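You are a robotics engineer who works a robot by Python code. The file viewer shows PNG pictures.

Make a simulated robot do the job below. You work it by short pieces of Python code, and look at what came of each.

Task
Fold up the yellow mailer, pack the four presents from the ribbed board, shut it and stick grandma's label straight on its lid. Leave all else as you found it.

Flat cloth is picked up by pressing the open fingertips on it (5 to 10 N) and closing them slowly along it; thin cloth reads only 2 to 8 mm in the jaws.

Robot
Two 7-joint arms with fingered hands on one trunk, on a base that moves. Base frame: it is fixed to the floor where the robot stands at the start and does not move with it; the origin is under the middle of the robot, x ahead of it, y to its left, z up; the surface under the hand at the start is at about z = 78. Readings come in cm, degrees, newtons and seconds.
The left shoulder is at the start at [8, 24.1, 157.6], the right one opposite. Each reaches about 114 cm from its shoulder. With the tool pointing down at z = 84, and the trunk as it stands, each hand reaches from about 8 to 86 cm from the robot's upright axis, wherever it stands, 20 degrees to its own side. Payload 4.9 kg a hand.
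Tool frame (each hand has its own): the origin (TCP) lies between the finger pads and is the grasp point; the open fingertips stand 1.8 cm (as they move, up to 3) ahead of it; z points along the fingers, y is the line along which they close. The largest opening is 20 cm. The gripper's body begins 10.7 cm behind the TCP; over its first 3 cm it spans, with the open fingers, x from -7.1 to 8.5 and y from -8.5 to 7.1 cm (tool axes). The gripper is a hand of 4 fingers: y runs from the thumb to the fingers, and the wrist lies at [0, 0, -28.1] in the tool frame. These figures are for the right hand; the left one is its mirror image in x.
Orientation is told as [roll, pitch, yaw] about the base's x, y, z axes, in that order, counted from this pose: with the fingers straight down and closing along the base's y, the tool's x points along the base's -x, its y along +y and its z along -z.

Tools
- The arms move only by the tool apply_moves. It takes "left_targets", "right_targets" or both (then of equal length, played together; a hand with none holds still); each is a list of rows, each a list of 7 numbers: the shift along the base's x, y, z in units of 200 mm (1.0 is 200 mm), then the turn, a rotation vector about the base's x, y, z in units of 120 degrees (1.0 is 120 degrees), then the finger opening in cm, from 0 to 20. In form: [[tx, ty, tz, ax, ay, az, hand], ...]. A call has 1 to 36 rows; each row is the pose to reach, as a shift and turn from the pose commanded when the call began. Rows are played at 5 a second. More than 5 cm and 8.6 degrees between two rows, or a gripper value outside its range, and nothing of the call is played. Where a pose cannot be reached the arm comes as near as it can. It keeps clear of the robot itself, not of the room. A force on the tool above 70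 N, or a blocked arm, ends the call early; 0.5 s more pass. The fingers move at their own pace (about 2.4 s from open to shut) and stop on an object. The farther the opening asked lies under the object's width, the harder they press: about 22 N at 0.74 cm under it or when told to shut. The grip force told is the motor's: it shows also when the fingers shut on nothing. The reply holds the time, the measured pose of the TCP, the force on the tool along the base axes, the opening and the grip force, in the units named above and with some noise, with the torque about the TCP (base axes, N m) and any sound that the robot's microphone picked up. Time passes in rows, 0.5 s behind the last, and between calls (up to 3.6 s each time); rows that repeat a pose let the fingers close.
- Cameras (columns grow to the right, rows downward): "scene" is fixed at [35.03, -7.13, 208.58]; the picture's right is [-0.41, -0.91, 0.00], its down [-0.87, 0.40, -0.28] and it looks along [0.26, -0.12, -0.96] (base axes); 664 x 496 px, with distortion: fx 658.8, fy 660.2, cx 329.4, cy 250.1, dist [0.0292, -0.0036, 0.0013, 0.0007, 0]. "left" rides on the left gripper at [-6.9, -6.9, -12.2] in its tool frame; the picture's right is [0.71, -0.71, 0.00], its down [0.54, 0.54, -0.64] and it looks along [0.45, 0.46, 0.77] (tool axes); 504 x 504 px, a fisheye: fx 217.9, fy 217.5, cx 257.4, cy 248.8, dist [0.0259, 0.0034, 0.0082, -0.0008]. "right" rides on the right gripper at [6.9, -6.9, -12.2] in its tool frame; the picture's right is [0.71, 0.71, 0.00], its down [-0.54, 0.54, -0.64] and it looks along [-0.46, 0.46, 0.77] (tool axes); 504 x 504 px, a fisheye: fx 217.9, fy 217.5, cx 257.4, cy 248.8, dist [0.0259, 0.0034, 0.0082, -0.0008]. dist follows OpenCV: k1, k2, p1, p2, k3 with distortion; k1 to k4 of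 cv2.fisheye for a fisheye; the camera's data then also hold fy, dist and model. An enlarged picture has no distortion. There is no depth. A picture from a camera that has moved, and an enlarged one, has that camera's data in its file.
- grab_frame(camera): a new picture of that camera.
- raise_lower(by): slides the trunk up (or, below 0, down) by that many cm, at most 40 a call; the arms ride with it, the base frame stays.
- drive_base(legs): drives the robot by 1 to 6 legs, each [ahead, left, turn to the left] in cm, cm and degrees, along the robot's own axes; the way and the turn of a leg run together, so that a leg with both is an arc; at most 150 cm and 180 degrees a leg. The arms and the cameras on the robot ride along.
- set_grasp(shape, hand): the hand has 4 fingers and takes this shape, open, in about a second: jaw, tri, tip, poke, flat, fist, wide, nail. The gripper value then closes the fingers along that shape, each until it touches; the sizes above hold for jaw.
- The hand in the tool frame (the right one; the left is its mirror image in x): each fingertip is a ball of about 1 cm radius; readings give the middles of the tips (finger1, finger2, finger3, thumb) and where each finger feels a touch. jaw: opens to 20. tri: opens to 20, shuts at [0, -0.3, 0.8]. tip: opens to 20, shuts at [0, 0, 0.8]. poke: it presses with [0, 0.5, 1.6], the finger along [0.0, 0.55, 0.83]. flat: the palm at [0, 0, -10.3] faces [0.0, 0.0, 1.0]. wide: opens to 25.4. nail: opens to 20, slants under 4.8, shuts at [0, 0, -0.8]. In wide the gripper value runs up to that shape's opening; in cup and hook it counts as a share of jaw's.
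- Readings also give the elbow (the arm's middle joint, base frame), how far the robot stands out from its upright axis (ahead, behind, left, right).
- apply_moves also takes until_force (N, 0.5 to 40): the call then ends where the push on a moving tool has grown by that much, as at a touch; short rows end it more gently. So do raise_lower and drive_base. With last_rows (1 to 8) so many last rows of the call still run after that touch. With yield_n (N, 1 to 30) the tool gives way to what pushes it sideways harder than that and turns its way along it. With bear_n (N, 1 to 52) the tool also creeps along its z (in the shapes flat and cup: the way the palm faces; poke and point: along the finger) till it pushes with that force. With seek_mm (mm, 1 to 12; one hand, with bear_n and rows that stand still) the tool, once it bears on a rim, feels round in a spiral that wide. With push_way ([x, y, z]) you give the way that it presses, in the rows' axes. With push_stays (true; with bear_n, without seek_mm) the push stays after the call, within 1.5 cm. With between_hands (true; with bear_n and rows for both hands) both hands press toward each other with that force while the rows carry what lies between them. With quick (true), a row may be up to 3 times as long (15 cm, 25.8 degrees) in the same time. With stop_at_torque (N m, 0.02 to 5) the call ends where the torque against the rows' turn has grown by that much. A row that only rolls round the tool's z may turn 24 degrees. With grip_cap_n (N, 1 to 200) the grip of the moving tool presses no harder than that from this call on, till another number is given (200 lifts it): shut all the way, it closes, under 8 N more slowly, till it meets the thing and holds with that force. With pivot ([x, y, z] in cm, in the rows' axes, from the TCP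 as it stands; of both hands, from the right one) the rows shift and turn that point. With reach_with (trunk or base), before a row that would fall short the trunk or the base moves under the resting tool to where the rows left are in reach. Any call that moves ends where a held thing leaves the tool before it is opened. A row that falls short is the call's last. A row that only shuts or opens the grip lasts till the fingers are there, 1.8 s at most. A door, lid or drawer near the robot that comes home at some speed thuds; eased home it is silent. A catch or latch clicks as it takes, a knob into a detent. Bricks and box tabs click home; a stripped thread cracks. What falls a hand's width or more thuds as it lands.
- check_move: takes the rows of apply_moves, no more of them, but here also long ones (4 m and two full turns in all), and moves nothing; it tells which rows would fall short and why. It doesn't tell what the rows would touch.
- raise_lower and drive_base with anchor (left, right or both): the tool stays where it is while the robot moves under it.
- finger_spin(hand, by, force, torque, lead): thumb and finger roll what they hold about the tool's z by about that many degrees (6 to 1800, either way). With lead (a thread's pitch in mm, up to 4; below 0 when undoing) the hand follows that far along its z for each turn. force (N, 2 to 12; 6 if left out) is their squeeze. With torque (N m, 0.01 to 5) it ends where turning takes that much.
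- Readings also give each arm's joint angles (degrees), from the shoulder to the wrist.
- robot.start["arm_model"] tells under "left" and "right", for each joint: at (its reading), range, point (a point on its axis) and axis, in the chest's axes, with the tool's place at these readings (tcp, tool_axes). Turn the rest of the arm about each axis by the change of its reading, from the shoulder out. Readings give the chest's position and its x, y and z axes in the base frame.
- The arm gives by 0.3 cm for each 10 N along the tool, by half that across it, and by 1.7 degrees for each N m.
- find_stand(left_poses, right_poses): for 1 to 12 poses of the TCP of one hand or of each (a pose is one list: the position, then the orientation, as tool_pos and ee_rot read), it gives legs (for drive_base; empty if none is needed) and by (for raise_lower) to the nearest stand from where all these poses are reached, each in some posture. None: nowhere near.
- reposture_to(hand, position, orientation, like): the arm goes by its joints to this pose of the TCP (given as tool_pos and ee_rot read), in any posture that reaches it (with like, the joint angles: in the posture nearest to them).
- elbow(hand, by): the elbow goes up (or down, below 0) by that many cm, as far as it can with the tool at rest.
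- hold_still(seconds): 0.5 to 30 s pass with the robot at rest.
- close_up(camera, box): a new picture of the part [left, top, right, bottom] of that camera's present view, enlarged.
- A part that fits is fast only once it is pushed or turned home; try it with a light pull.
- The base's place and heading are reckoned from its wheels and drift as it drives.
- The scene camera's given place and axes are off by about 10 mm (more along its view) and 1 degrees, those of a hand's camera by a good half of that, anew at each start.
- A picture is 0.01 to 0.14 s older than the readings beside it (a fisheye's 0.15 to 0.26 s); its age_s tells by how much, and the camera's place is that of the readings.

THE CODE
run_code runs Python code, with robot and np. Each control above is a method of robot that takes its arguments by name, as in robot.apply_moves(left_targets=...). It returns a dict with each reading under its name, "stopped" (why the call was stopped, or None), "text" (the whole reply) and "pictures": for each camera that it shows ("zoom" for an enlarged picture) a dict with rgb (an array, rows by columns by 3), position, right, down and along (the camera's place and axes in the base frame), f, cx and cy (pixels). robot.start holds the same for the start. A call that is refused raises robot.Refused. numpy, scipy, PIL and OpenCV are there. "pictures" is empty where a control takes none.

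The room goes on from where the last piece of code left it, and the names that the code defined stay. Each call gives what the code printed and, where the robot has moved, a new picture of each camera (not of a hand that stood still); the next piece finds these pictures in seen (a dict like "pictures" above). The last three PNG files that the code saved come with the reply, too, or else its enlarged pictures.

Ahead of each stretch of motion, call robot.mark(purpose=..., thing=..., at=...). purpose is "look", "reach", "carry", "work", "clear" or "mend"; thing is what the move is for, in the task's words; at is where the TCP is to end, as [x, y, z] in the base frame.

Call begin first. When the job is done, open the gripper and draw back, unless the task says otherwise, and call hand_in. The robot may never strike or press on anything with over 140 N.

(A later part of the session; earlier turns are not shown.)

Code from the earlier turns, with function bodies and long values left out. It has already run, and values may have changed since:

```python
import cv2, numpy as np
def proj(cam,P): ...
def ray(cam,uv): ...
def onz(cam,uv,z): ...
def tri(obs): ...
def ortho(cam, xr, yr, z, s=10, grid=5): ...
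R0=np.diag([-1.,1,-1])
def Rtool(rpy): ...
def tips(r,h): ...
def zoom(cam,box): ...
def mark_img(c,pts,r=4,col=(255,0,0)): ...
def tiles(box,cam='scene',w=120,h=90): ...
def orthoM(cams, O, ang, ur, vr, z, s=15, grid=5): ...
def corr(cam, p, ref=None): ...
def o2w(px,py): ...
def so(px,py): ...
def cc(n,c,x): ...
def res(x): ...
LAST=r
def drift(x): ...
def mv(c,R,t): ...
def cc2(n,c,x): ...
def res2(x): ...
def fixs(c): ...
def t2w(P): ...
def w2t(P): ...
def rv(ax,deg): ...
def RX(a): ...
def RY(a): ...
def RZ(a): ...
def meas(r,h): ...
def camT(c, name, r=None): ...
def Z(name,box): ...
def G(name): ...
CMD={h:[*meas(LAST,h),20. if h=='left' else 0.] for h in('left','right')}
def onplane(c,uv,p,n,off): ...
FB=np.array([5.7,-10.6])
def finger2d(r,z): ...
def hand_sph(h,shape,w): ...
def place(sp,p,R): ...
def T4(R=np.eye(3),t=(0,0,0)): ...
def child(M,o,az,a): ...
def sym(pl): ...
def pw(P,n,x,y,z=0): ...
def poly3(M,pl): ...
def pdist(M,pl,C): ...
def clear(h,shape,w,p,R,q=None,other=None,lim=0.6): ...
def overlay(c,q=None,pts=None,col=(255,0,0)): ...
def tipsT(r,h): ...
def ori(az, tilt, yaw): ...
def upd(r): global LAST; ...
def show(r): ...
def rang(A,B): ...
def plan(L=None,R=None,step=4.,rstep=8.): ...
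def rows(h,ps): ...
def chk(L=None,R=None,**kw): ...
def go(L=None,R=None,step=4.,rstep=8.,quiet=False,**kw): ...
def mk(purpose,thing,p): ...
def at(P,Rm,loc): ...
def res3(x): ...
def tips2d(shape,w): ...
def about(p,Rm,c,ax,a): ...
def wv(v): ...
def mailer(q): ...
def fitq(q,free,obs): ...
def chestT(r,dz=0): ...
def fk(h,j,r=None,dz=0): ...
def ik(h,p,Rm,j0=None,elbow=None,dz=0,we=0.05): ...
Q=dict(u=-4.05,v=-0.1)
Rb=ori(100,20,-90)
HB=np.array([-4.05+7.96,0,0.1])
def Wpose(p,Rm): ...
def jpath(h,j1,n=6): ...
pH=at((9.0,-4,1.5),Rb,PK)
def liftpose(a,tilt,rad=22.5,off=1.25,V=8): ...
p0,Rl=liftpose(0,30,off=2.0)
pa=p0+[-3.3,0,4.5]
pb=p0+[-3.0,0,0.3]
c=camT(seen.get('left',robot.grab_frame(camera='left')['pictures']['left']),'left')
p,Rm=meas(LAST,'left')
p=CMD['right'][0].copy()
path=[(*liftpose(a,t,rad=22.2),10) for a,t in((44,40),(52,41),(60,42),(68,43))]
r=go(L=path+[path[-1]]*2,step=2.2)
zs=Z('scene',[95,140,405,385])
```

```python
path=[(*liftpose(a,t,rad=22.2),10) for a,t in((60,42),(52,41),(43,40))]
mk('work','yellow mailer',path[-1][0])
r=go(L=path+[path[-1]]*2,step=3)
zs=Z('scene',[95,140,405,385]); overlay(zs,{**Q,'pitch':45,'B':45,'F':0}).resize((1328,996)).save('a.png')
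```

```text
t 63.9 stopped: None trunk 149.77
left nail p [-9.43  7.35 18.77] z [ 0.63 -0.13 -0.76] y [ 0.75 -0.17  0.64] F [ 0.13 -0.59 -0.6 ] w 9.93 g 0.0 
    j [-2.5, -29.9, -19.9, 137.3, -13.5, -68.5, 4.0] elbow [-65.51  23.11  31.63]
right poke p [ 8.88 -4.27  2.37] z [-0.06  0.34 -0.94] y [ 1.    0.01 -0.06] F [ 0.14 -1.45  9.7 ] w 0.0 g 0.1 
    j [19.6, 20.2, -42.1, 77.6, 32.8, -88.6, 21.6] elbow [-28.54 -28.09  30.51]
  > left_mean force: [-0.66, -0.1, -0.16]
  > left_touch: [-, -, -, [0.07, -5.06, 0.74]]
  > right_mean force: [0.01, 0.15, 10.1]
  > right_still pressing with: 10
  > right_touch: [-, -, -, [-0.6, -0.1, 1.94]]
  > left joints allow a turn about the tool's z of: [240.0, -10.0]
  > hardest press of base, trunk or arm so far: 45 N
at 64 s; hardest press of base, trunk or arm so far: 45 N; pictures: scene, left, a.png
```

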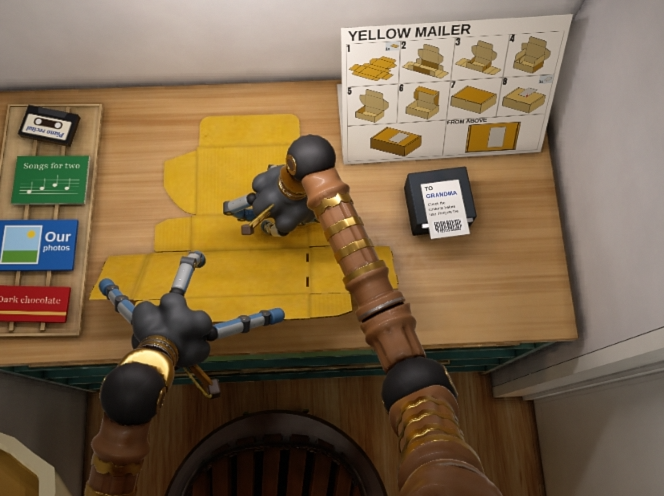

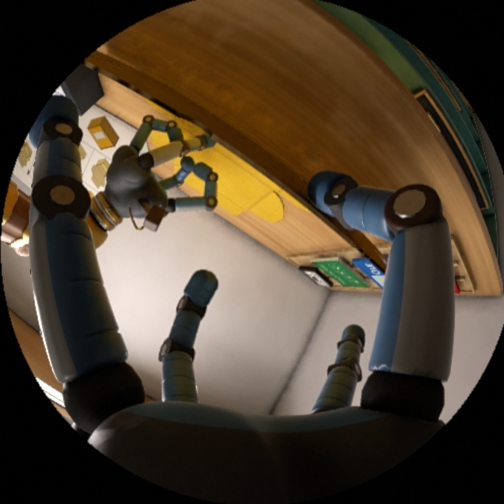

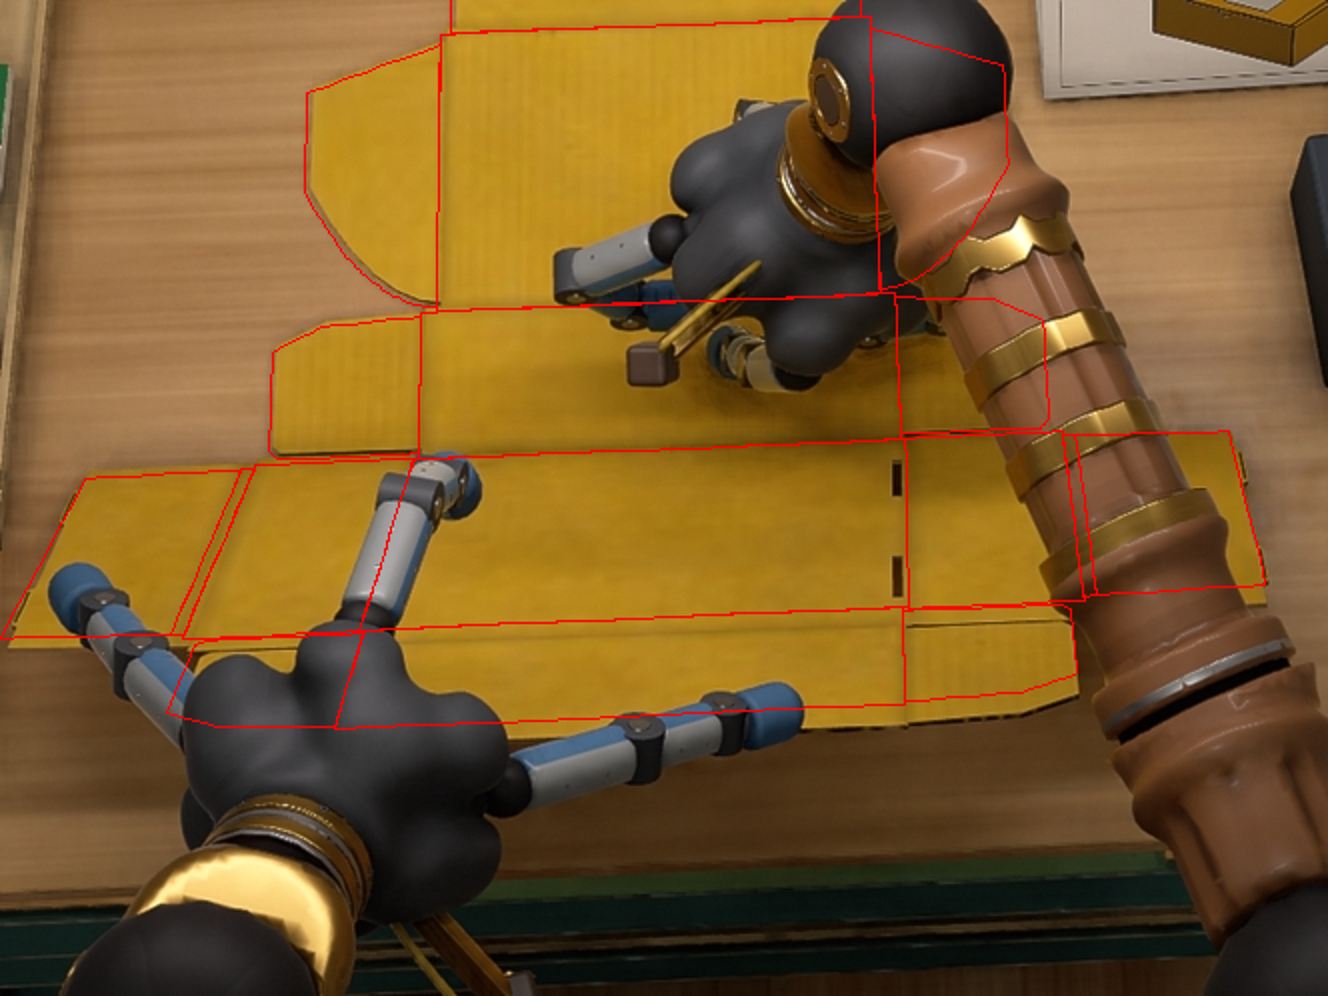

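```python
path=[(*liftpose(a,t,rad=22.2),10) for a,t in((35,40),(27,40))]
mk('work','yellow mailer',path[-1][0])
r=go(L=path+[path[-1]]*2,step=3)
zs=Z('scene',[95,140,405,385]); overlay(zs,{**Q,'pitch':27,'B':27,'F':0}).resize((1328,996)).save('a.png')
```

```text
t 64.9 stopped: None trunk 149.66
left nail p [-12.3    7.21  13.59] z [ 0.63 -0.13 -0.77] y [ 0.75 -0.16  0.64] F [-0.15 -0.17  0.  ] w 9.97 g 0.1 
    j [-3.2, -35.3, -18.7, 132.5, -14.5, -58.5, 5.8] elbow [-69.71  23.83  33.1 ]
right poke p [ 8.86 -4.27  2.37] z [-0.06  0.34 -0.94] y [ 1.    0.01 -0.06] F [ 0.67  0.48 10.7 ] w 0.0 g 0.1 
    j [19.6, 20.2, -42.1, 77.6, 32.8, -88.6, 21.5] elbow [-28.54 -28.09  30.51]
  > left_mean force: [-0.12, 0.1, 0.15]
  > right_mean force: [0.61, 0.17, 11.36]
  > right_still pressing with: 10
  > right_touch: [-, -, -, [-0.63, -0.14, 1.92]]
  > left joints allow a turn about the tool's z of: [240.0, 0.0]
  > hardest press of base, trunk or arm so far: 45 N
at 65 s; hardest press of base, trunk or arm so far: 45 N; pictures: scene, left, a.png
```

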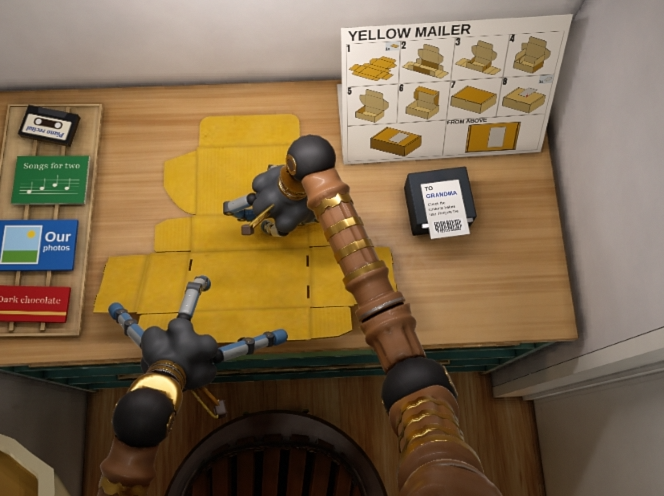

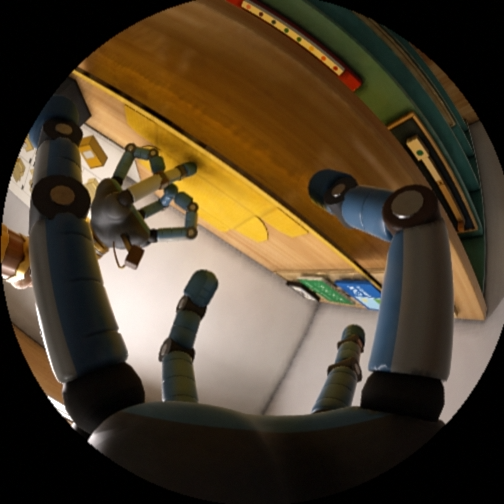

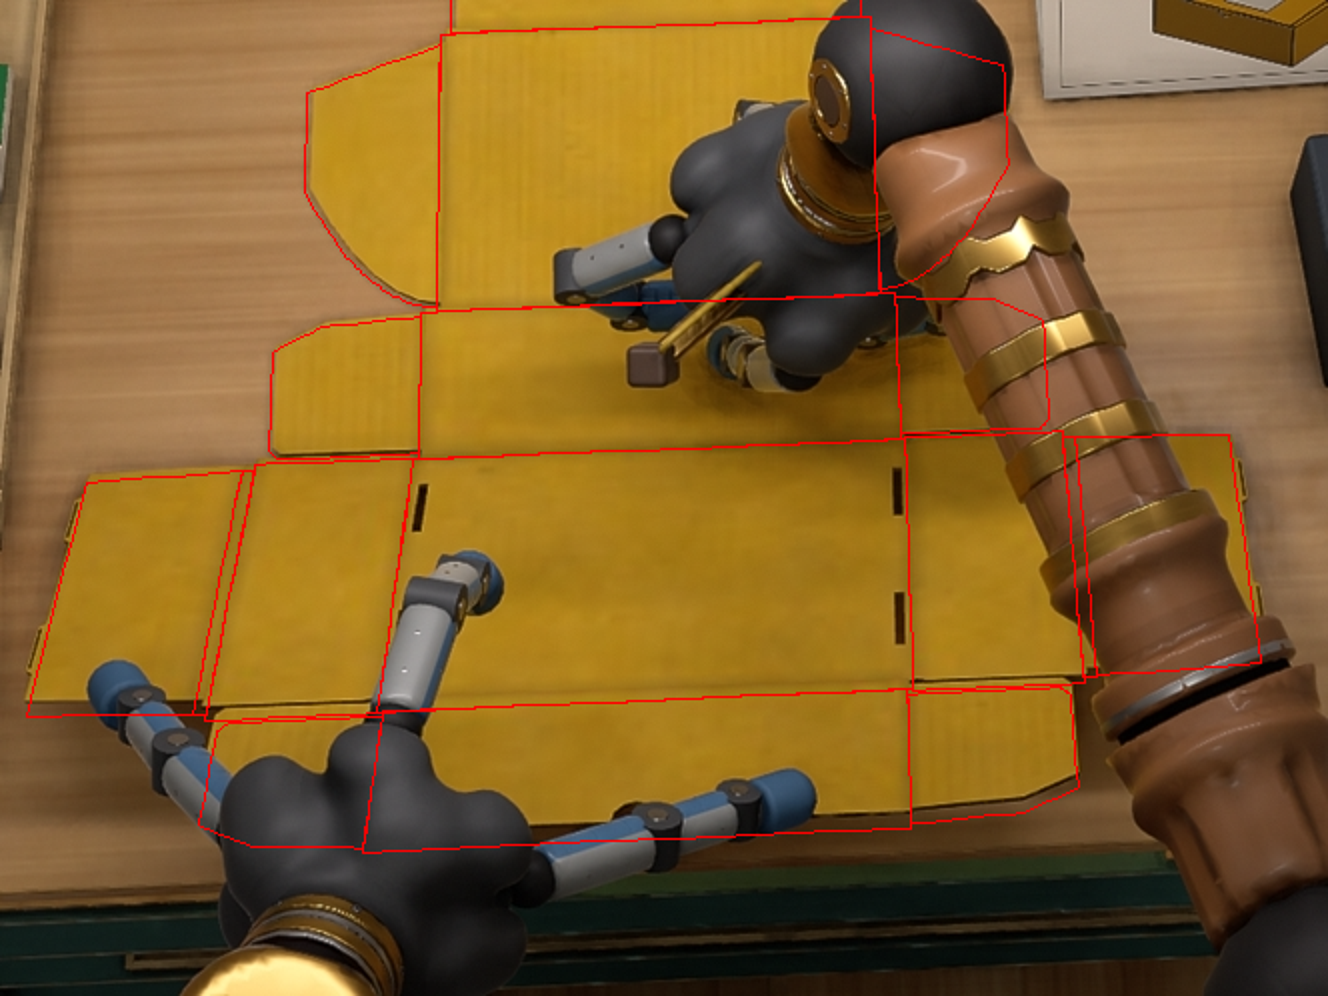

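```python
_f2=finger2d
def finger2d(r,z):
    if abs(z-0.8)<1e-6:
        a=np.radians(9.5-4.7*(11-r)); k2=np.array([r,z])-3.1*np.array([np.sin(a),np.cos(a)])
        d=k2-FB; D=min(np.linalg.norm(d),9.599); th=np.arctan2(d[0],d[1])+np.arccos((5.75**2+D*D-3.85**2)/(2*5.75*D))
        return np.array([FB,FB+5.75*np.array([np.sin(th),np.cos(th)]),k2,[r,z]]),None
    return _f2(r,z)
print(finger2d(6,.8)[0],finger2d(1,.8)[0])
def lowest(h,shape,w,Rm):
    sp,nm=hand_sph(h,shape,w); ii=[i for i,x in enumerate(nm) if x.endswith('tip')]; C=sp[ii,:3]; return C[(C@Rm.T)[:,2].argmin()]
# left holder
RhL=ori(-25,52,-115); locL=lowest('left','jaw',0,RhL); pLh=at((-6.3,4,1.2),RhL,locL); print(locL,pLh,clear('left','jaw',0,pLh,RhL,{**Q,'B':122,'lid':18}))
print(ik('left',pLh,RhL,elbow=np.array([-60,35,28])))
def hookpose(B,b,tilt,az,w=7,x=3.0,along=12.0,off=1.15):
    q={**Q,'B':B,'lid':b}; P=mailer(q); c=pw(P,'wR',x,along,-off); Rm=ori(az,tilt,-90)
    return at(c,Rm,(0,w/2+1,0.8)),Rm,q
HK=[(30,0,0,0),(45,6,0,0),(60,13,12,25),(75,17,28,25),(90,18,40,30),(105,18,48,35),(120,18,52,42)]
for a in HK:
    p,Rm,q=hookpose(*a); print(a,p,clear('right','jaw',7,p,Rm,q,('left','jaw',0,pLh,RhL)),ik('right',p,Rm,elbow=np.array([-45,-40,30])))
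```

```text
[[  5.7  -10.6 ]
 [  8.55  -5.61]
 [  6.75  -2.21]
 [  6.     0.8 ]] [[  5.7  -10.6 ]
 [  4.97  -4.9 ]
 [  2.89  -1.66]
 [  1.     0.8 ]]
[ 0.  -1.   0.8] [-6.31  4.01  2.48] ['table/th2 -0.1', 'base/th2 -0.3', 'F/th1 0.0', 'lid/f20 0.1', 'lid/palm -0.3', 'tuck/palm -0.3']
(array([-38.79, -27.78,   6.2 , 108.65,  -9.42, -29.99,  15.6 ]), np.float64(0.0026086620551040714), array([-60.22,  34.93,  30.19]))
(30, 0, 0, 0) [ 17.14 -14.37   9.8 ] ['lid/f1tip 0.0', 'wR/f22 -1.3', 'wR/f3tip 0.2'] (array([ 17.37,  31.29, -41.74,  75.12,  20.58, -98.91,  23.31]), np.float64(0.09507157117266891), array([-21.56, -29.46,  35.21]))
(45, 6, 0, 0) [ 13.37 -14.37  15.01] ['wR/f22 -0.9'] (array([  22.73,   28.85,  -45.88,   88.06,   21.43, -107.82,   26.22]), np.float64(0.07854069934390938), array([-23.69, -30.94,  34.03]))
(60, 13, 12, 25) [  7.85 -14.4   17.93] ['wR/f22 -0.5'] (array([  46.94,   21.82,  -68.19,  109.04,   21.55, -103.76,   29.63]), np.float64(0.047316209288360236), array([-31.93, -34.94,  30.85]))
(75, 17, 28, 25) [  2.25 -14.33  18.46] ['wR/f22 -0.3'] (array([-88.45, -21.61,  67.25, 124.77,  18.62, -86.69,  31.58]), np.float64(0.006385791633436174), array([-43.65, -39.47,  29.6 ]))
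(90, 18, 40, 30) [ -2.86 -14.17  17.77] ['wR/f22 -0.1'] (array([-62.86, -30.61,  40.97, 130.93,  19.07, -66.03,  32.02]), np.float64(0.03526162853605018), array([-53.81, -43.5 ,  31.67]))
(105, 18, 48, 35) [ -7.67 -14.01  16.12] ['wR/f2tip 0.1'] (array([-54.56, -40.18,  30.32, 131.21,  22.05, -47.07,  31.16]), np.float64(0.05920420550818967), array([-60.52, -46.88,  35.26]))
(120, 18, 52, 42) [-12.16 -13.93  13.59] ['tuck/f11 -0.7', 'wR/f2tip 0.1'] (array([-52.07, -46.36,  26.2 , 128.18,  33.2 , -34.64,  23.69]), np.float64(0.06752199681297434), array([-63.96, -49.02,  38.18]))
at 65 s; hardest press of base, trunk or arm so far: 45 N; pictures: none, as the robot has not moved
```

```python
RhL=ori(-25,50,-70); locL=np.array([0,0,0.8])
def presspose(a,rad=12.4,off=1.7):
    p,Rm=at(HB+[-rad,3.5,off],RhL,locL),RhL
    return about(p,Rm,HB,[0,1,0],a)
p,Rm=presspose(0); print(p,clear('left','jaw',0,p,Rm,{**Q,'B':124,'lid':18}))
p,Rm=presspose(31,off=3.5); print(p,Rm[:,2],clear('left','jaw',0,p,Rm,{**Q,'pitch':30,'B':30}))
l0,Rl0,_=CMD['left']; r0=CMD['right'][0]
Rv=ori(0,0,-90)
mk('clear','yellow mailer',(16,-14,21))
r=go(L=[(l0+[-2.6,0,2.2],Rl0,10),(l0+[-1,-1,8.5],ori(-20,30,-85),10)],R=[(r0+[0.5,-1,4],Rb,0),((16,-14,21),Rv,0)],step=[2.5,4.5],quiet=True)
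robot.set_grasp(shape='jaw',hand='right'); r=robot.set_grasp(shape='jaw',hand='left'); upd(r); CMD['left'][2]=CMD['right'][2]=20
show(r)
overlay(Z('scene',[95,140,405,385]),{**Q,'pitch':30,'B':30,'F':2}).resize((1328,996)).save('a.png')
```

```text
[-9.05  3.76  2.31] ['table/f3tip 0.3', 'base/f3tip 0.1', 'base/thtip 0.1', 'F/th2 0.3']
[-5.13  3.76 10.21] [ 0.26 -0.32 -0.91] []
t 69.0 stopped: None trunk 149.82
left jaw p [-13.28   6.11  22.11] z [ 0.47 -0.17 -0.87] y [0.88 0.13 0.45] F [ 0.32  0.56 -0.2 ] w 19.28 g 0.0 
    j [3.0, -26.7, -26.1, 143.7, -10.4, -88.8, 20.0] elbow [-63.43  20.99  30.04]
right jaw p [ 16.03 -13.98  20.81] z [-0.    0.01 -1.  ] y [ 1.   -0.01 -0.  ] F [-0.8  -0.42 -1.  ] w 20.01 g 0.1 
    j [20.5, 34.1, -43.9, 88.8, 25.1, -112.6, 28.7] elbow [-19.97 -31.38  36.73]
  > hardest press of base, trunk or arm so far: 45 N
at 69 s; hardest press of base, trunk or arm so far: 45 N; pictures: scene, right, left, a.png
```

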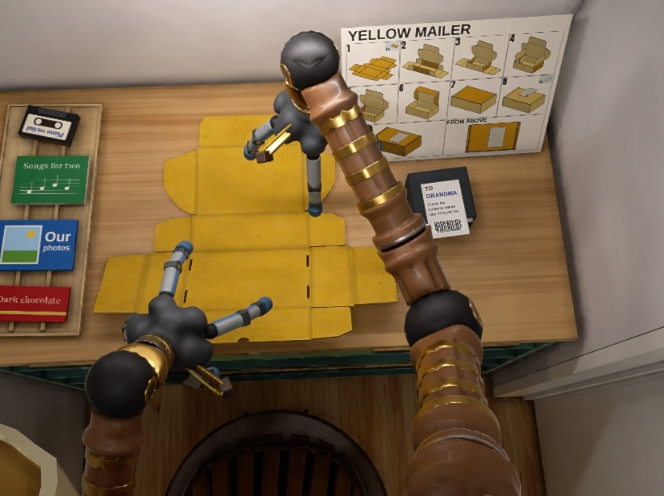

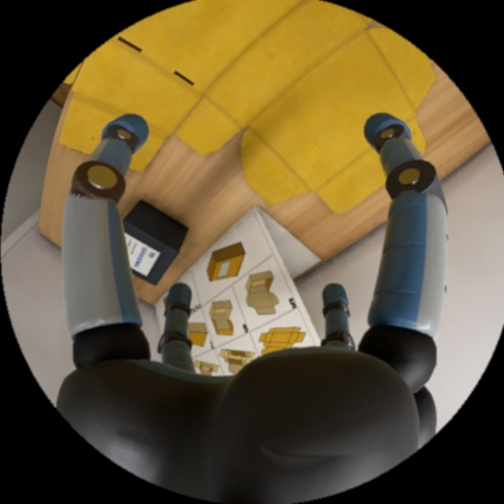

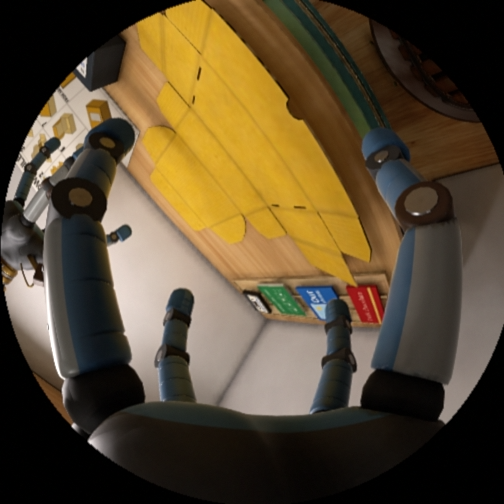

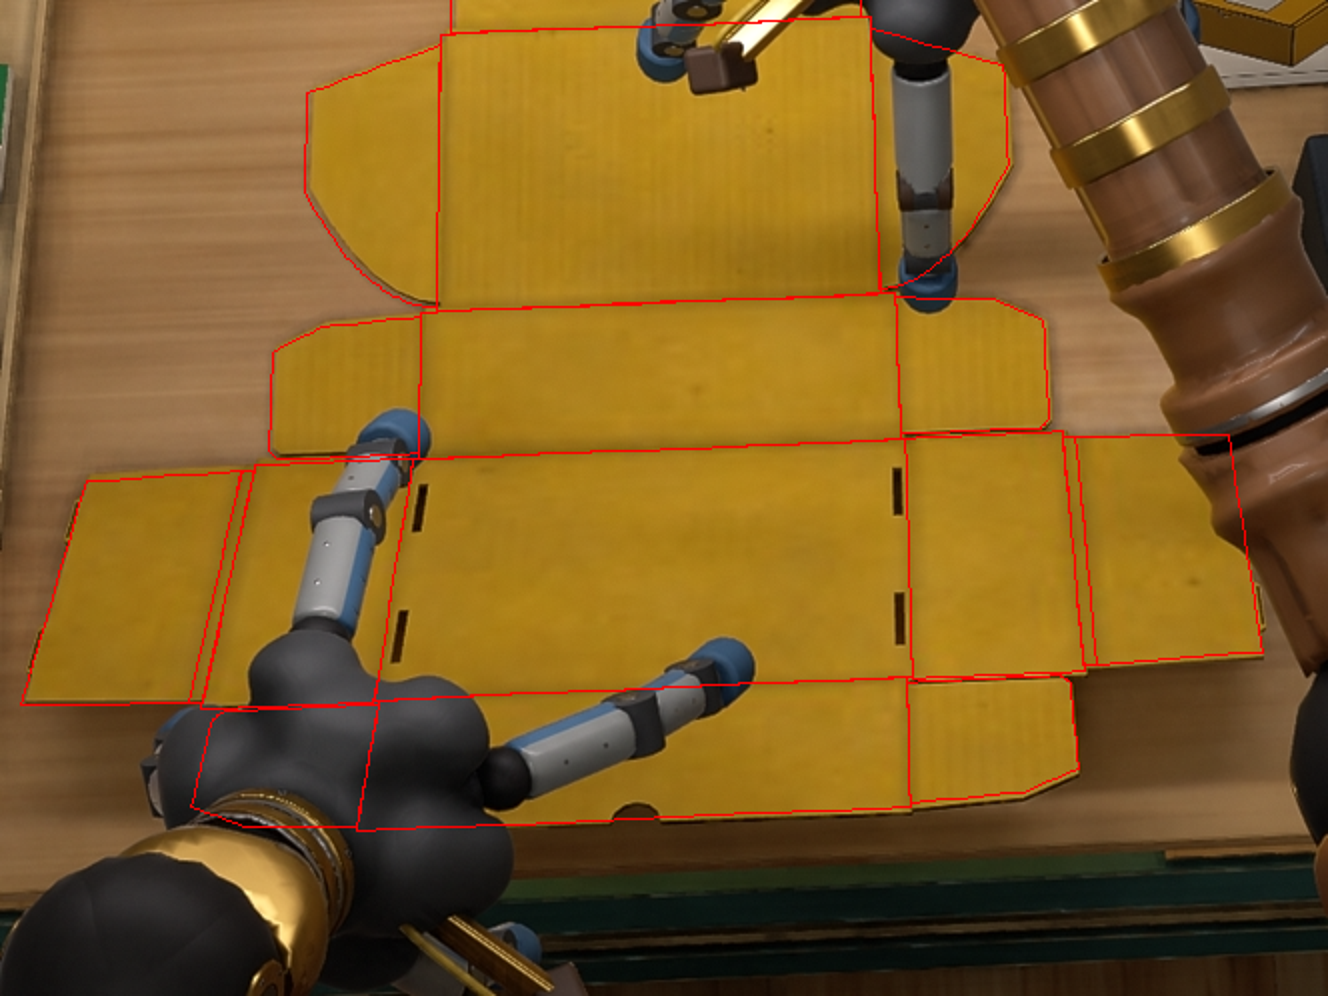

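```python
pa,Ra=presspose(31,off=7); 
path=[(pa,Ra,2),(*presspose(31,off=2.2),0)]+[(*presspose(a,off=o),0) for a,o in((22,1.8),(13,1.8),(5,1.8),(0,2.0))]
mk('work','yellow mailer',path[-1][0])
r0=CMD['right'][0]
r=go(L=path,R=[(r0+[1,-0.3,0],Rv,7)]*6,step=[1.4,1.6,2,2,1.5,0.8],quiet=True)
p=CMD['left'][0].copy()
r=go(L=[(p,RhL,0)]*5,bear_n=12,push_way=[0,0,-1],push_stays=True)
print(r['left_fingertips'],tipsT(r,'left'))
overlay(Z('scene',[95,80,405,385]),{**Q,'B':30}).resize((1328,996)).save('a.png')
overlay(G('right'),{**Q,'B':30}).resize((1008,1008)).save('b.png')
```

```text
t 74.9 stopped: None trunk 149.96
left jaw p [-9.08  3.76  2.53] z [ 0.7  -0.32 -0.63] y [0.7  0.46 0.55] F [-1.43 -1.54 12.1 ] w 0.0 g 22.1 
    j [3.5, -33.1, -15.8, 111.0, 11.8, -30.7, 18.8] elbow [-67.78  21.61  32.27]
right jaw p [ 17.01 -14.17  20.79] z [-0. -0. -1.] y [ 1.  0. -0.] F [ 0.45 -0.04  0.4 ] w 6.95 g 0.0 
    j [19.7, 35.5, -43.7, 86.6, 25.4, -112.0, 28.0] elbow [-19.19 -31.18  37.32]
  > left_mean force: [-1.72, -0.2, 9.95]
  > left_still pressing with: 12
  > right_mean force: [0.02, -0.03, 0.02]
  > left joints allow a turn about the tool's z of: [300.0, 0.0]
  > hardest press of base, trunk or arm so far: 45 N
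[[-0.73, 0.09, 0.89], [0.02, 1.12, 1.12], [0.82, 0.12, 0.9], [-0.04, -1.02, 0.84]] [[-8.31  2.91  2.42]
 [-7.51  3.93  2.42]
 [-8.46  4.21  1.58]
 [-9.21  2.99  1.46]]
at 75 s; hardest press of base, trunk or arm so far: 45 N; pictures: scene, right, left, a.png, b.png
```

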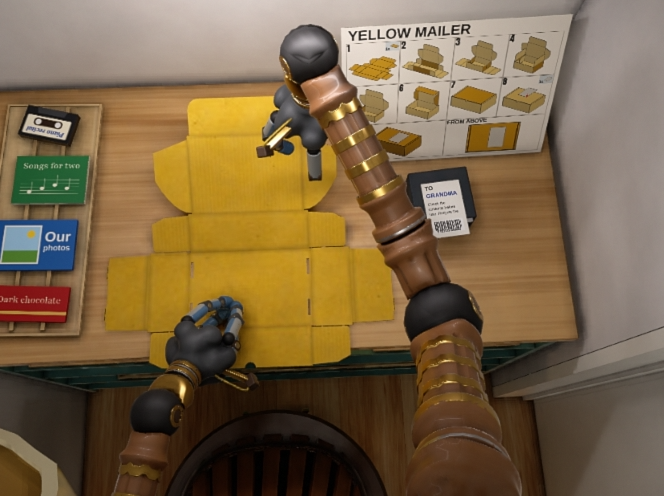

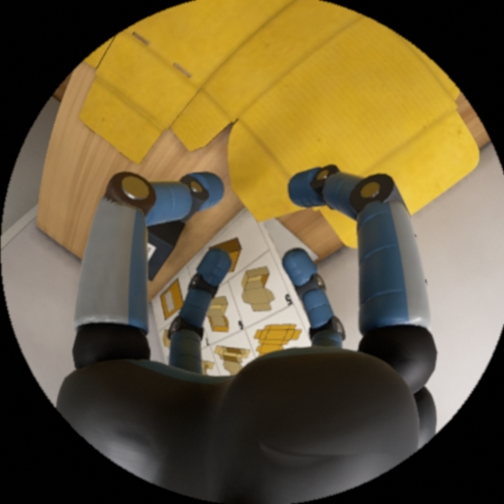

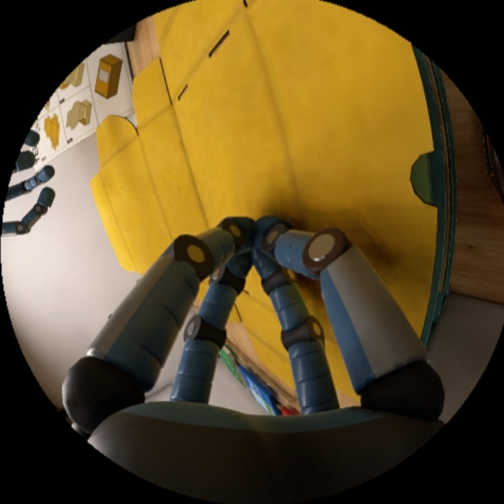

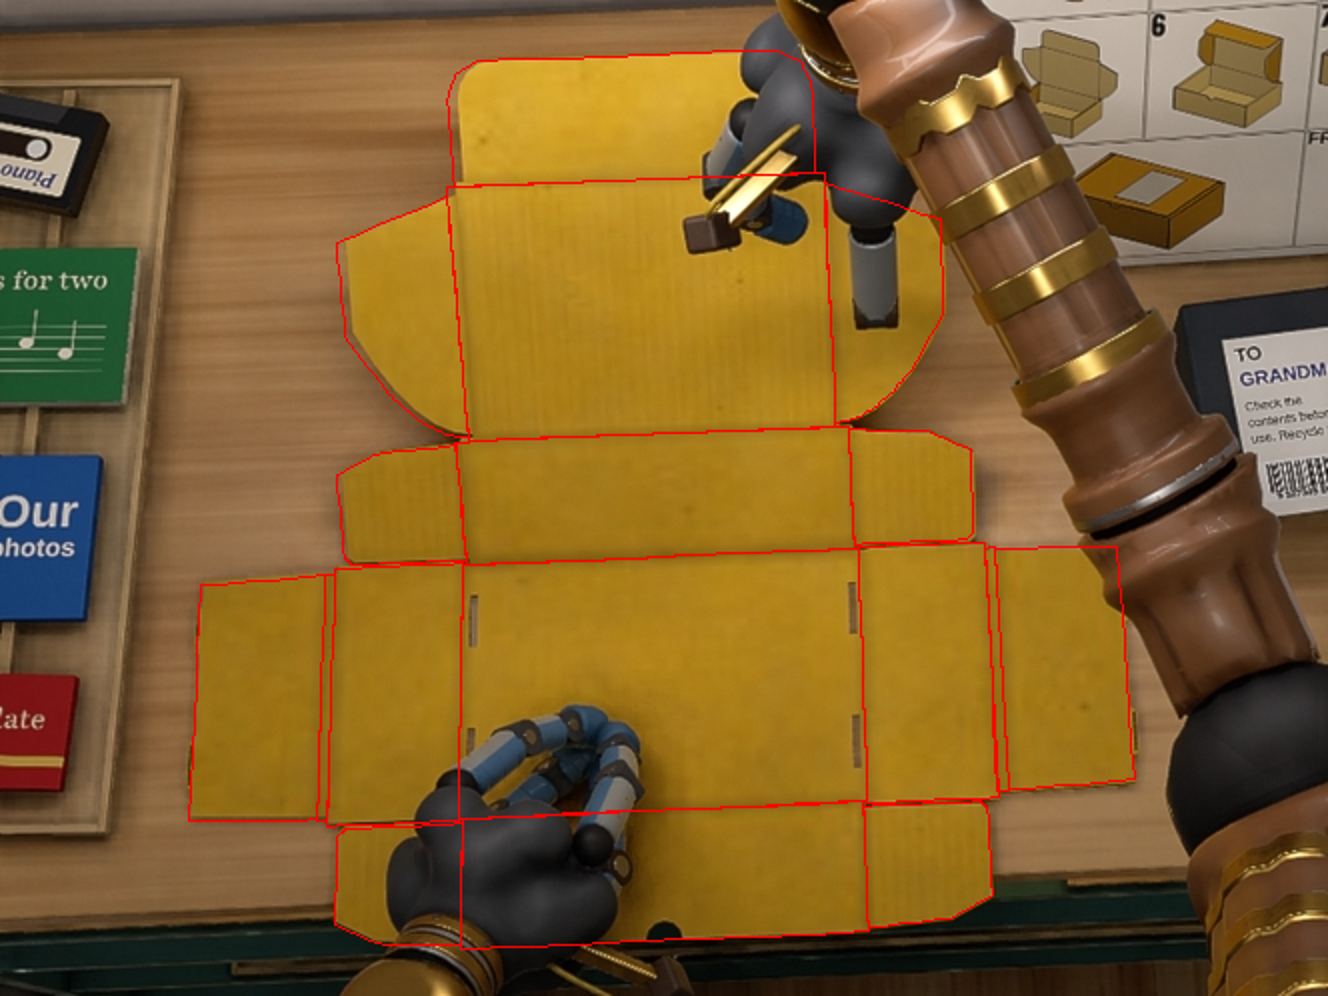

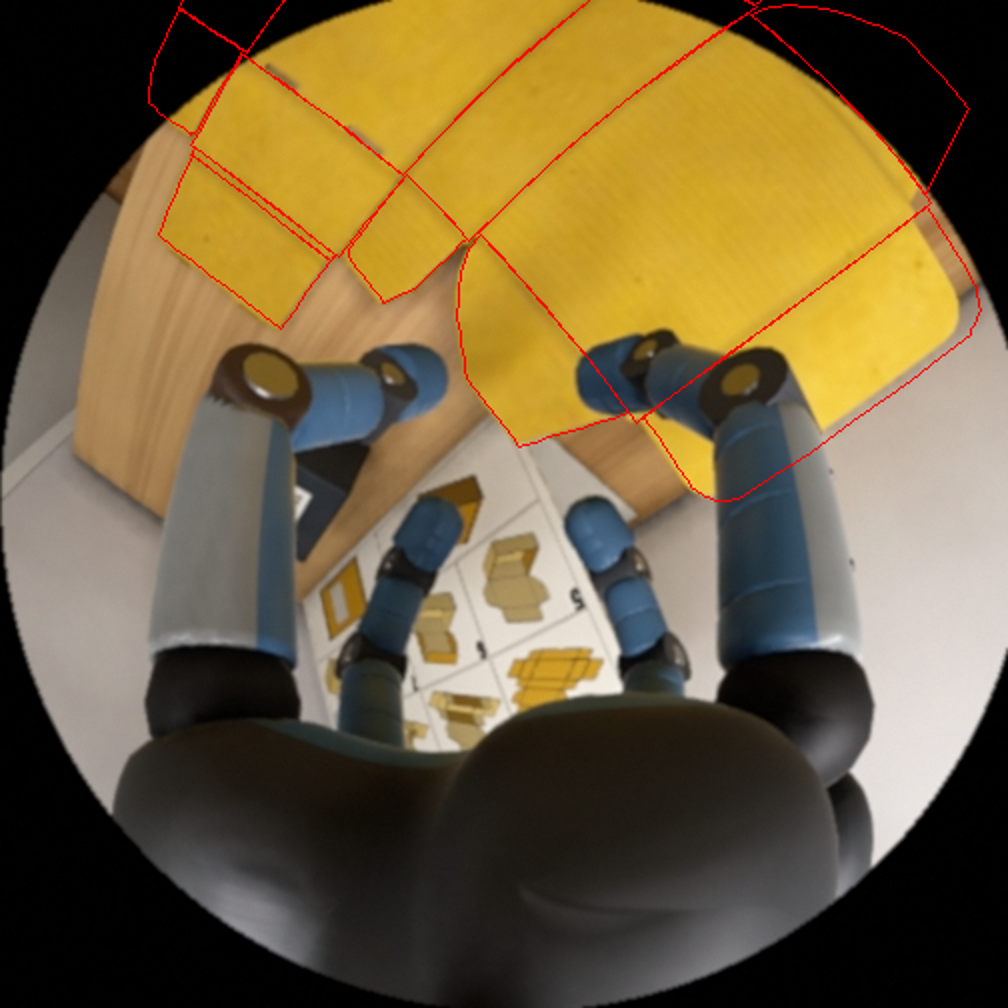

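```python
HL=np.array([0,5.5,-1.1]); oL=('left','jaw',0,*meas(LAST,'left'))
def hookpose(B,b,pit,lean,gap=0,w=11,x=3.2):
    q={**Q,'B':B,'lid':b}; P=mailer(q); c=pw(P,'wR',x,13.7)
    Rm=RY(-pit)@RX(lean)@RZ(-90)@R0
    return at(c,Rm,HL+[0,-gap,0]),Rm,q
HK=[(28.5,-2.5,0,22),(34,6,0,22),(45,13,5,22),(60,15,18,22),(75,15,32,24),(90,15,44,26),(105,15,54,28),(122,15,64,32)]
j=None
for a in HK:
    p,Rm,q=hookpose(*a); j,e,el=ik('right',p,Rm,j0=j,elbow=np.array([-45,-40,30]),we=0.01); print(a,p,Rm[:,2],clear('right','jaw',11,p,Rm,q,oL),j,round(e,2),el,p-28*Rm[:,2])
print(clear(*oL,hookpose(*HK[-1])[2],lim=1.5))
chk(R=[(*hookpose(*a)[:2],11) for a in HK])
```

```text
(28.5, -2.5, 0, 22) [ 17.58 -14.16   8.8 ] [ 0.    0.37 -0.93] ['wR/f22 -0.0'] [ 26.33  30.38 -42.31  71.86  41.36 -89.66  14.52] 0.0 [-23.05 -33.07  35.05] [ 17.58 -24.65  34.76]
(34, 6, 0, 22) [ 15.38 -14.16  12.24] [ 0.    0.37 -0.93] ['wR/f22 -0.0', 'wR/f3tip 0.6'] [ 30.99  28.7  -45.99  80.74  41.88 -94.52  18.21] 0.0 [-24.82 -34.17  34.23] [ 15.38 -24.65  38.2 ]
(45, 13, 5, 22) [ 11.3  -14.16  15.73] [ 0.08  0.37 -0.92] ['wR/f22 -0.0'] [ 43.28  23.96 -56.69  96.05  40.5  -96.48  21.31] 0.0 [-29.81 -35.72  32.13] [  9.04 -24.65  41.6 ]
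(60, 15, 18, 22) [  6.44 -14.16  17.42] [ 0.29  0.37 -0.88] ['wR/f22 -0.0'] [ 74.98  19.95 -88.54 113.19  35.56 -87.65  20.98] 0.0 [-38.93 -38.13  30.05] [ -1.58 -24.65  42.11]
(75, 15, 32, 24) [  1.8  -14.12  17.57] [ 0.48  0.41 -0.77] ['wR/f22 -0.0'] [ 106.     26.91 -123.38  123.53   31.8   -68.32   20.09] 0.0 [-48.61 -42.83  31.13] [-11.76 -25.51  39.26]
(90, 15, 44, 26) [ -2.91 -14.09  16.6 ] [ 0.62  0.44 -0.65] ['wR/f22 -0.0'] [ 106.     44.03 -138.88  127.09   18.93  -41.8    35.39] 0.0 [-52.25 -52.85  37.72] [-20.39 -26.36  34.7 ]
(105, 15, 54, 28) [ -7.41 -14.05  14.48] [ 0.71  0.47 -0.52] ['wR/f22 -0.0'] [  99.6    53.69 -146.    124.71   -4.97  -25.94   59.26] 2.48 [-50.31 -58.28  42.79] [-27.41 -27.2   29.01]
(122, 15, 64, 32) [-11.82 -13.99  10.7 ] [ 0.76  0.53 -0.37] ['wR/f22 -0.0'] [ 106.     51.61 -146.    114.74   47.95   -7.81   -2.92] 7.89 [-53.77 -56.66  41.57] [-33.17 -28.82  21.11]
['table/f3tip 0.5', 'base/f1tip 1.4', 'base/f2tip 1.4', 'base/f3tip 0.3', 'base/thtip 0.3', 'F/f31 0.9', 'F/th2 0.5']
every row is in reach
right fingertips at the last pose, as now bent (base frame): [[55.9, -11.0, 89.5], [58.2, -15.9, 92.5], [57.0, -19.5, 87.4], [54.6, -14.5, 84.4]]
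at 75 s; hardest press of base, trunk or arm so far: 45 N; pictures: scene
```

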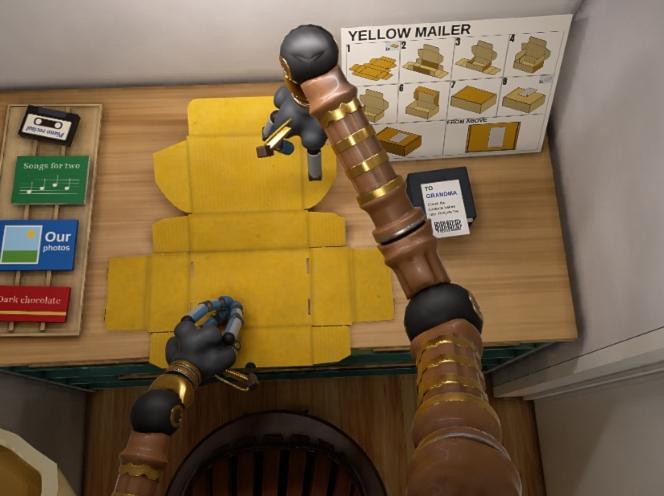

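```python
p,Rm,q=hookpose(*HK[0],gap=1.1)
mk('reach','yellow mailer',p)
r=go(R=[(p+[0,0,4],Rm,11),(p,Rm,11)],step=[3,1.5],quiet=True)
mk('work','yellow mailer',hookpose(*HK[-1])[0])
r=go(R=[(*hookpose(*a)[:2],11) for a in HK[:5]],step=[0.6,1.6,2.2,2.4,2.4])
overlay(Z('scene',[95,80,405,385]),hookpose(*HK[4])[2]).resize((1328,996)).save('a.png')
overlay(G('left'),hookpose(*HK[4])[2]).resize((1008,1008)).save('b.png')
```

```text
t 80.4 stopped: None trunk 149.78
left jaw p [-9.1   3.78  2.49] z [ 0.7  -0.32 -0.63] y [0.7  0.46 0.55] F [-2.25 -1.11 13.3 ] w 0.0 g 21.7 
    j [3.4, -33.0, -15.8, 110.9, 11.9, -30.7, 18.8] elbow [-67.89  21.17  32.27]
right jaw p [  1.89 -14.22  17.46] z [ 0.48  0.4  -0.78] y [ 0.85 -0.    0.53] F [ 1.62 -0.    0.8 ] w 10.94 g 0.1 
    j [36.5, -13.4, -29.2, 124.1, 22.1, -85.2, -12.8] elbow [-51.19 -18.49  27.49]
  > left_still pressing with: 12
  > right_touch: [-, [0.28, 5.94, 0.16], -, -]
  > right joints allow a turn about the tool's z of: [240.0, -160.0]
  > hardest press of base, trunk or arm so far: 45 N
at 80 s; hardest press of base, trunk or arm so far: 45 N; pictures: scene, right, a.png, b.png
```

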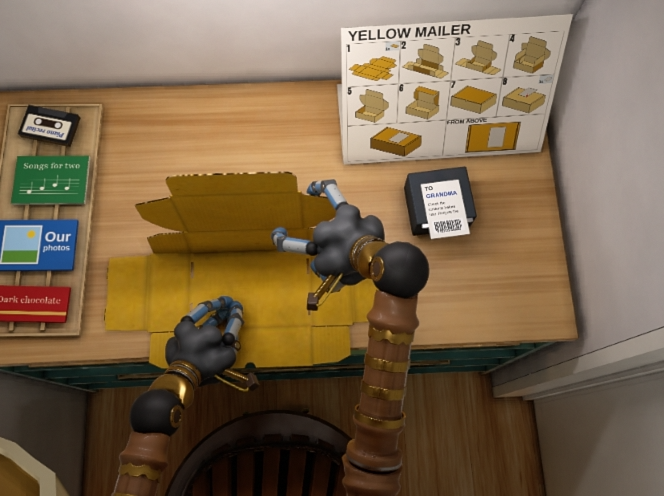

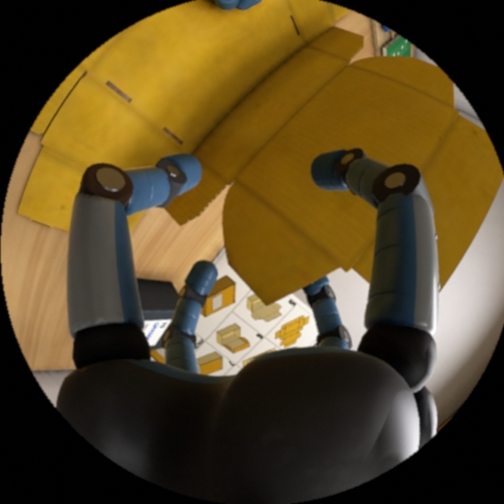

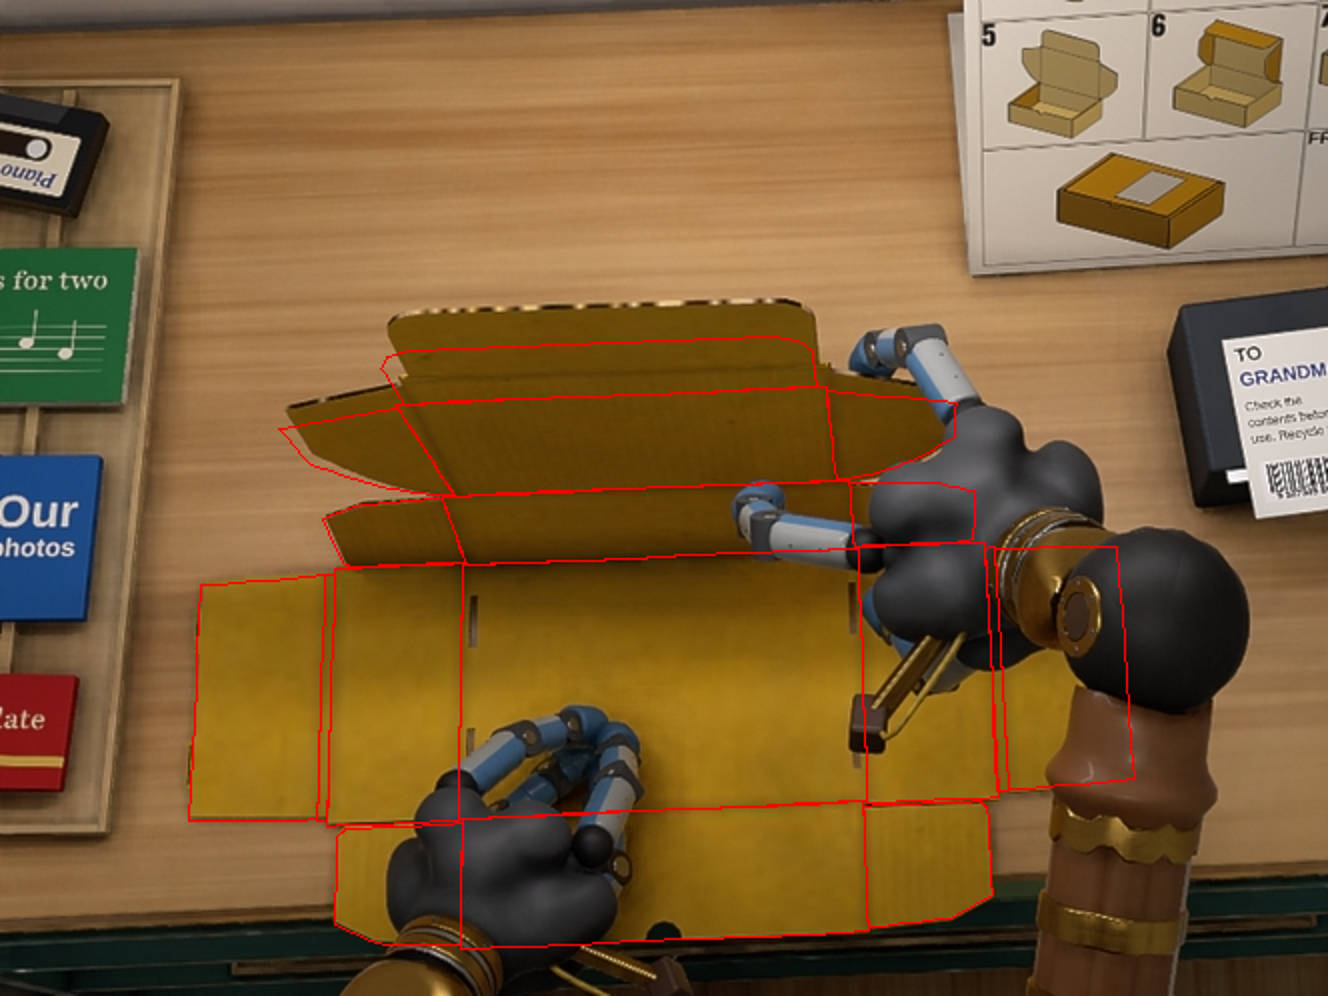

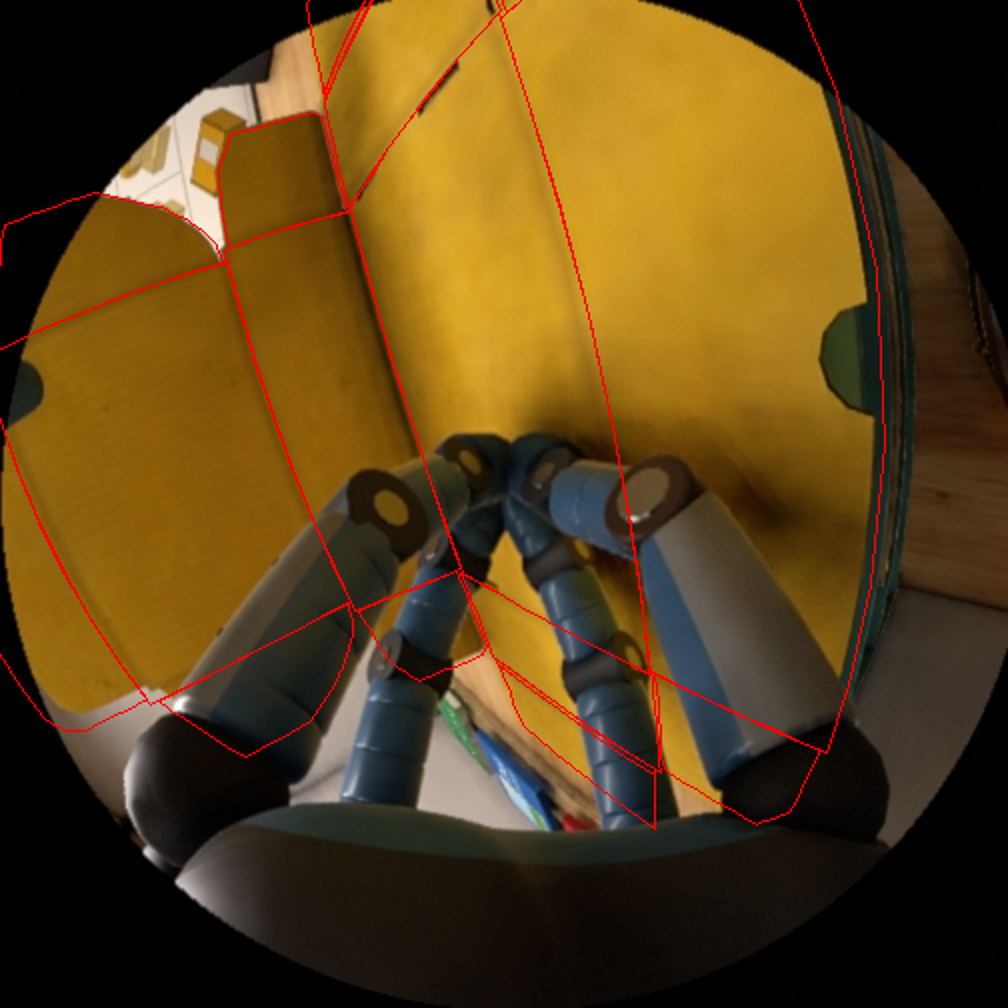

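```python
HL=np.array([0,5.55,-1.3])
HK2=[(88,10,41,26),(102,10,50,28),(115,10,57,30),(128,10,63,33)]
for a in HK2:
    p,Rm,q=hookpose(*a); print(clear('right','jaw',11,p,Rm,q,oL),clear(*oL,q,lim=0))
r=go(R=[(*hookpose(*a)[:2],11) for a in HK2],step=2.2)
overlay(Z('scene',[95,150,405,405]),hookpose(*HK2[-1])[2]).resize((1328,996)).save('a.png')
overlay(G('left'),hookpose(*HK2[-1])[2]).resize((1008,1008)).save('b.png')
```

```text
['wR/f22 -0.1'] []
['wR/f22 -0.1'] []
['wR/f22 -0.1'] []
['wR/f22 -0.1'] []
t 84.3 stopped: None trunk 149.67
left jaw p [-9.1   3.78  2.48] z [ 0.7  -0.32 -0.63] y [0.7  0.46 0.55] F [-2.01 -1.44 13.  ] w 0.0 g 22.3 
    j [3.5, -32.9, -15.8, 110.7, 11.9, -30.7, 18.8] elbow [-67.57  21.18  32.28]
right jaw p [-12.8  -13.65  10.19] z [ 0.75  0.54 -0.38] y [ 0.45 -0.01  0.89] F [ 1.34 -0.12  0.2 ] w 10.99 g 0.0 
    j [2.4, -40.2, 5.4, 115.7, 76.3, -41.6, -71.1] elbow [-72.55 -23.74  35.15]
  > left_still pressing with: 12
  > right_touch: [-, [0.21, 5.64, 0.62], -, -]
  > right joints allow a turn about the tool's z of: [50.0, -290.0]
  > hardest press of base, trunk or arm so far: 45 N
at 84 s; hardest press of base, trunk or arm so far: 45 N; pictures: scene, right, a.png, b.png
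```

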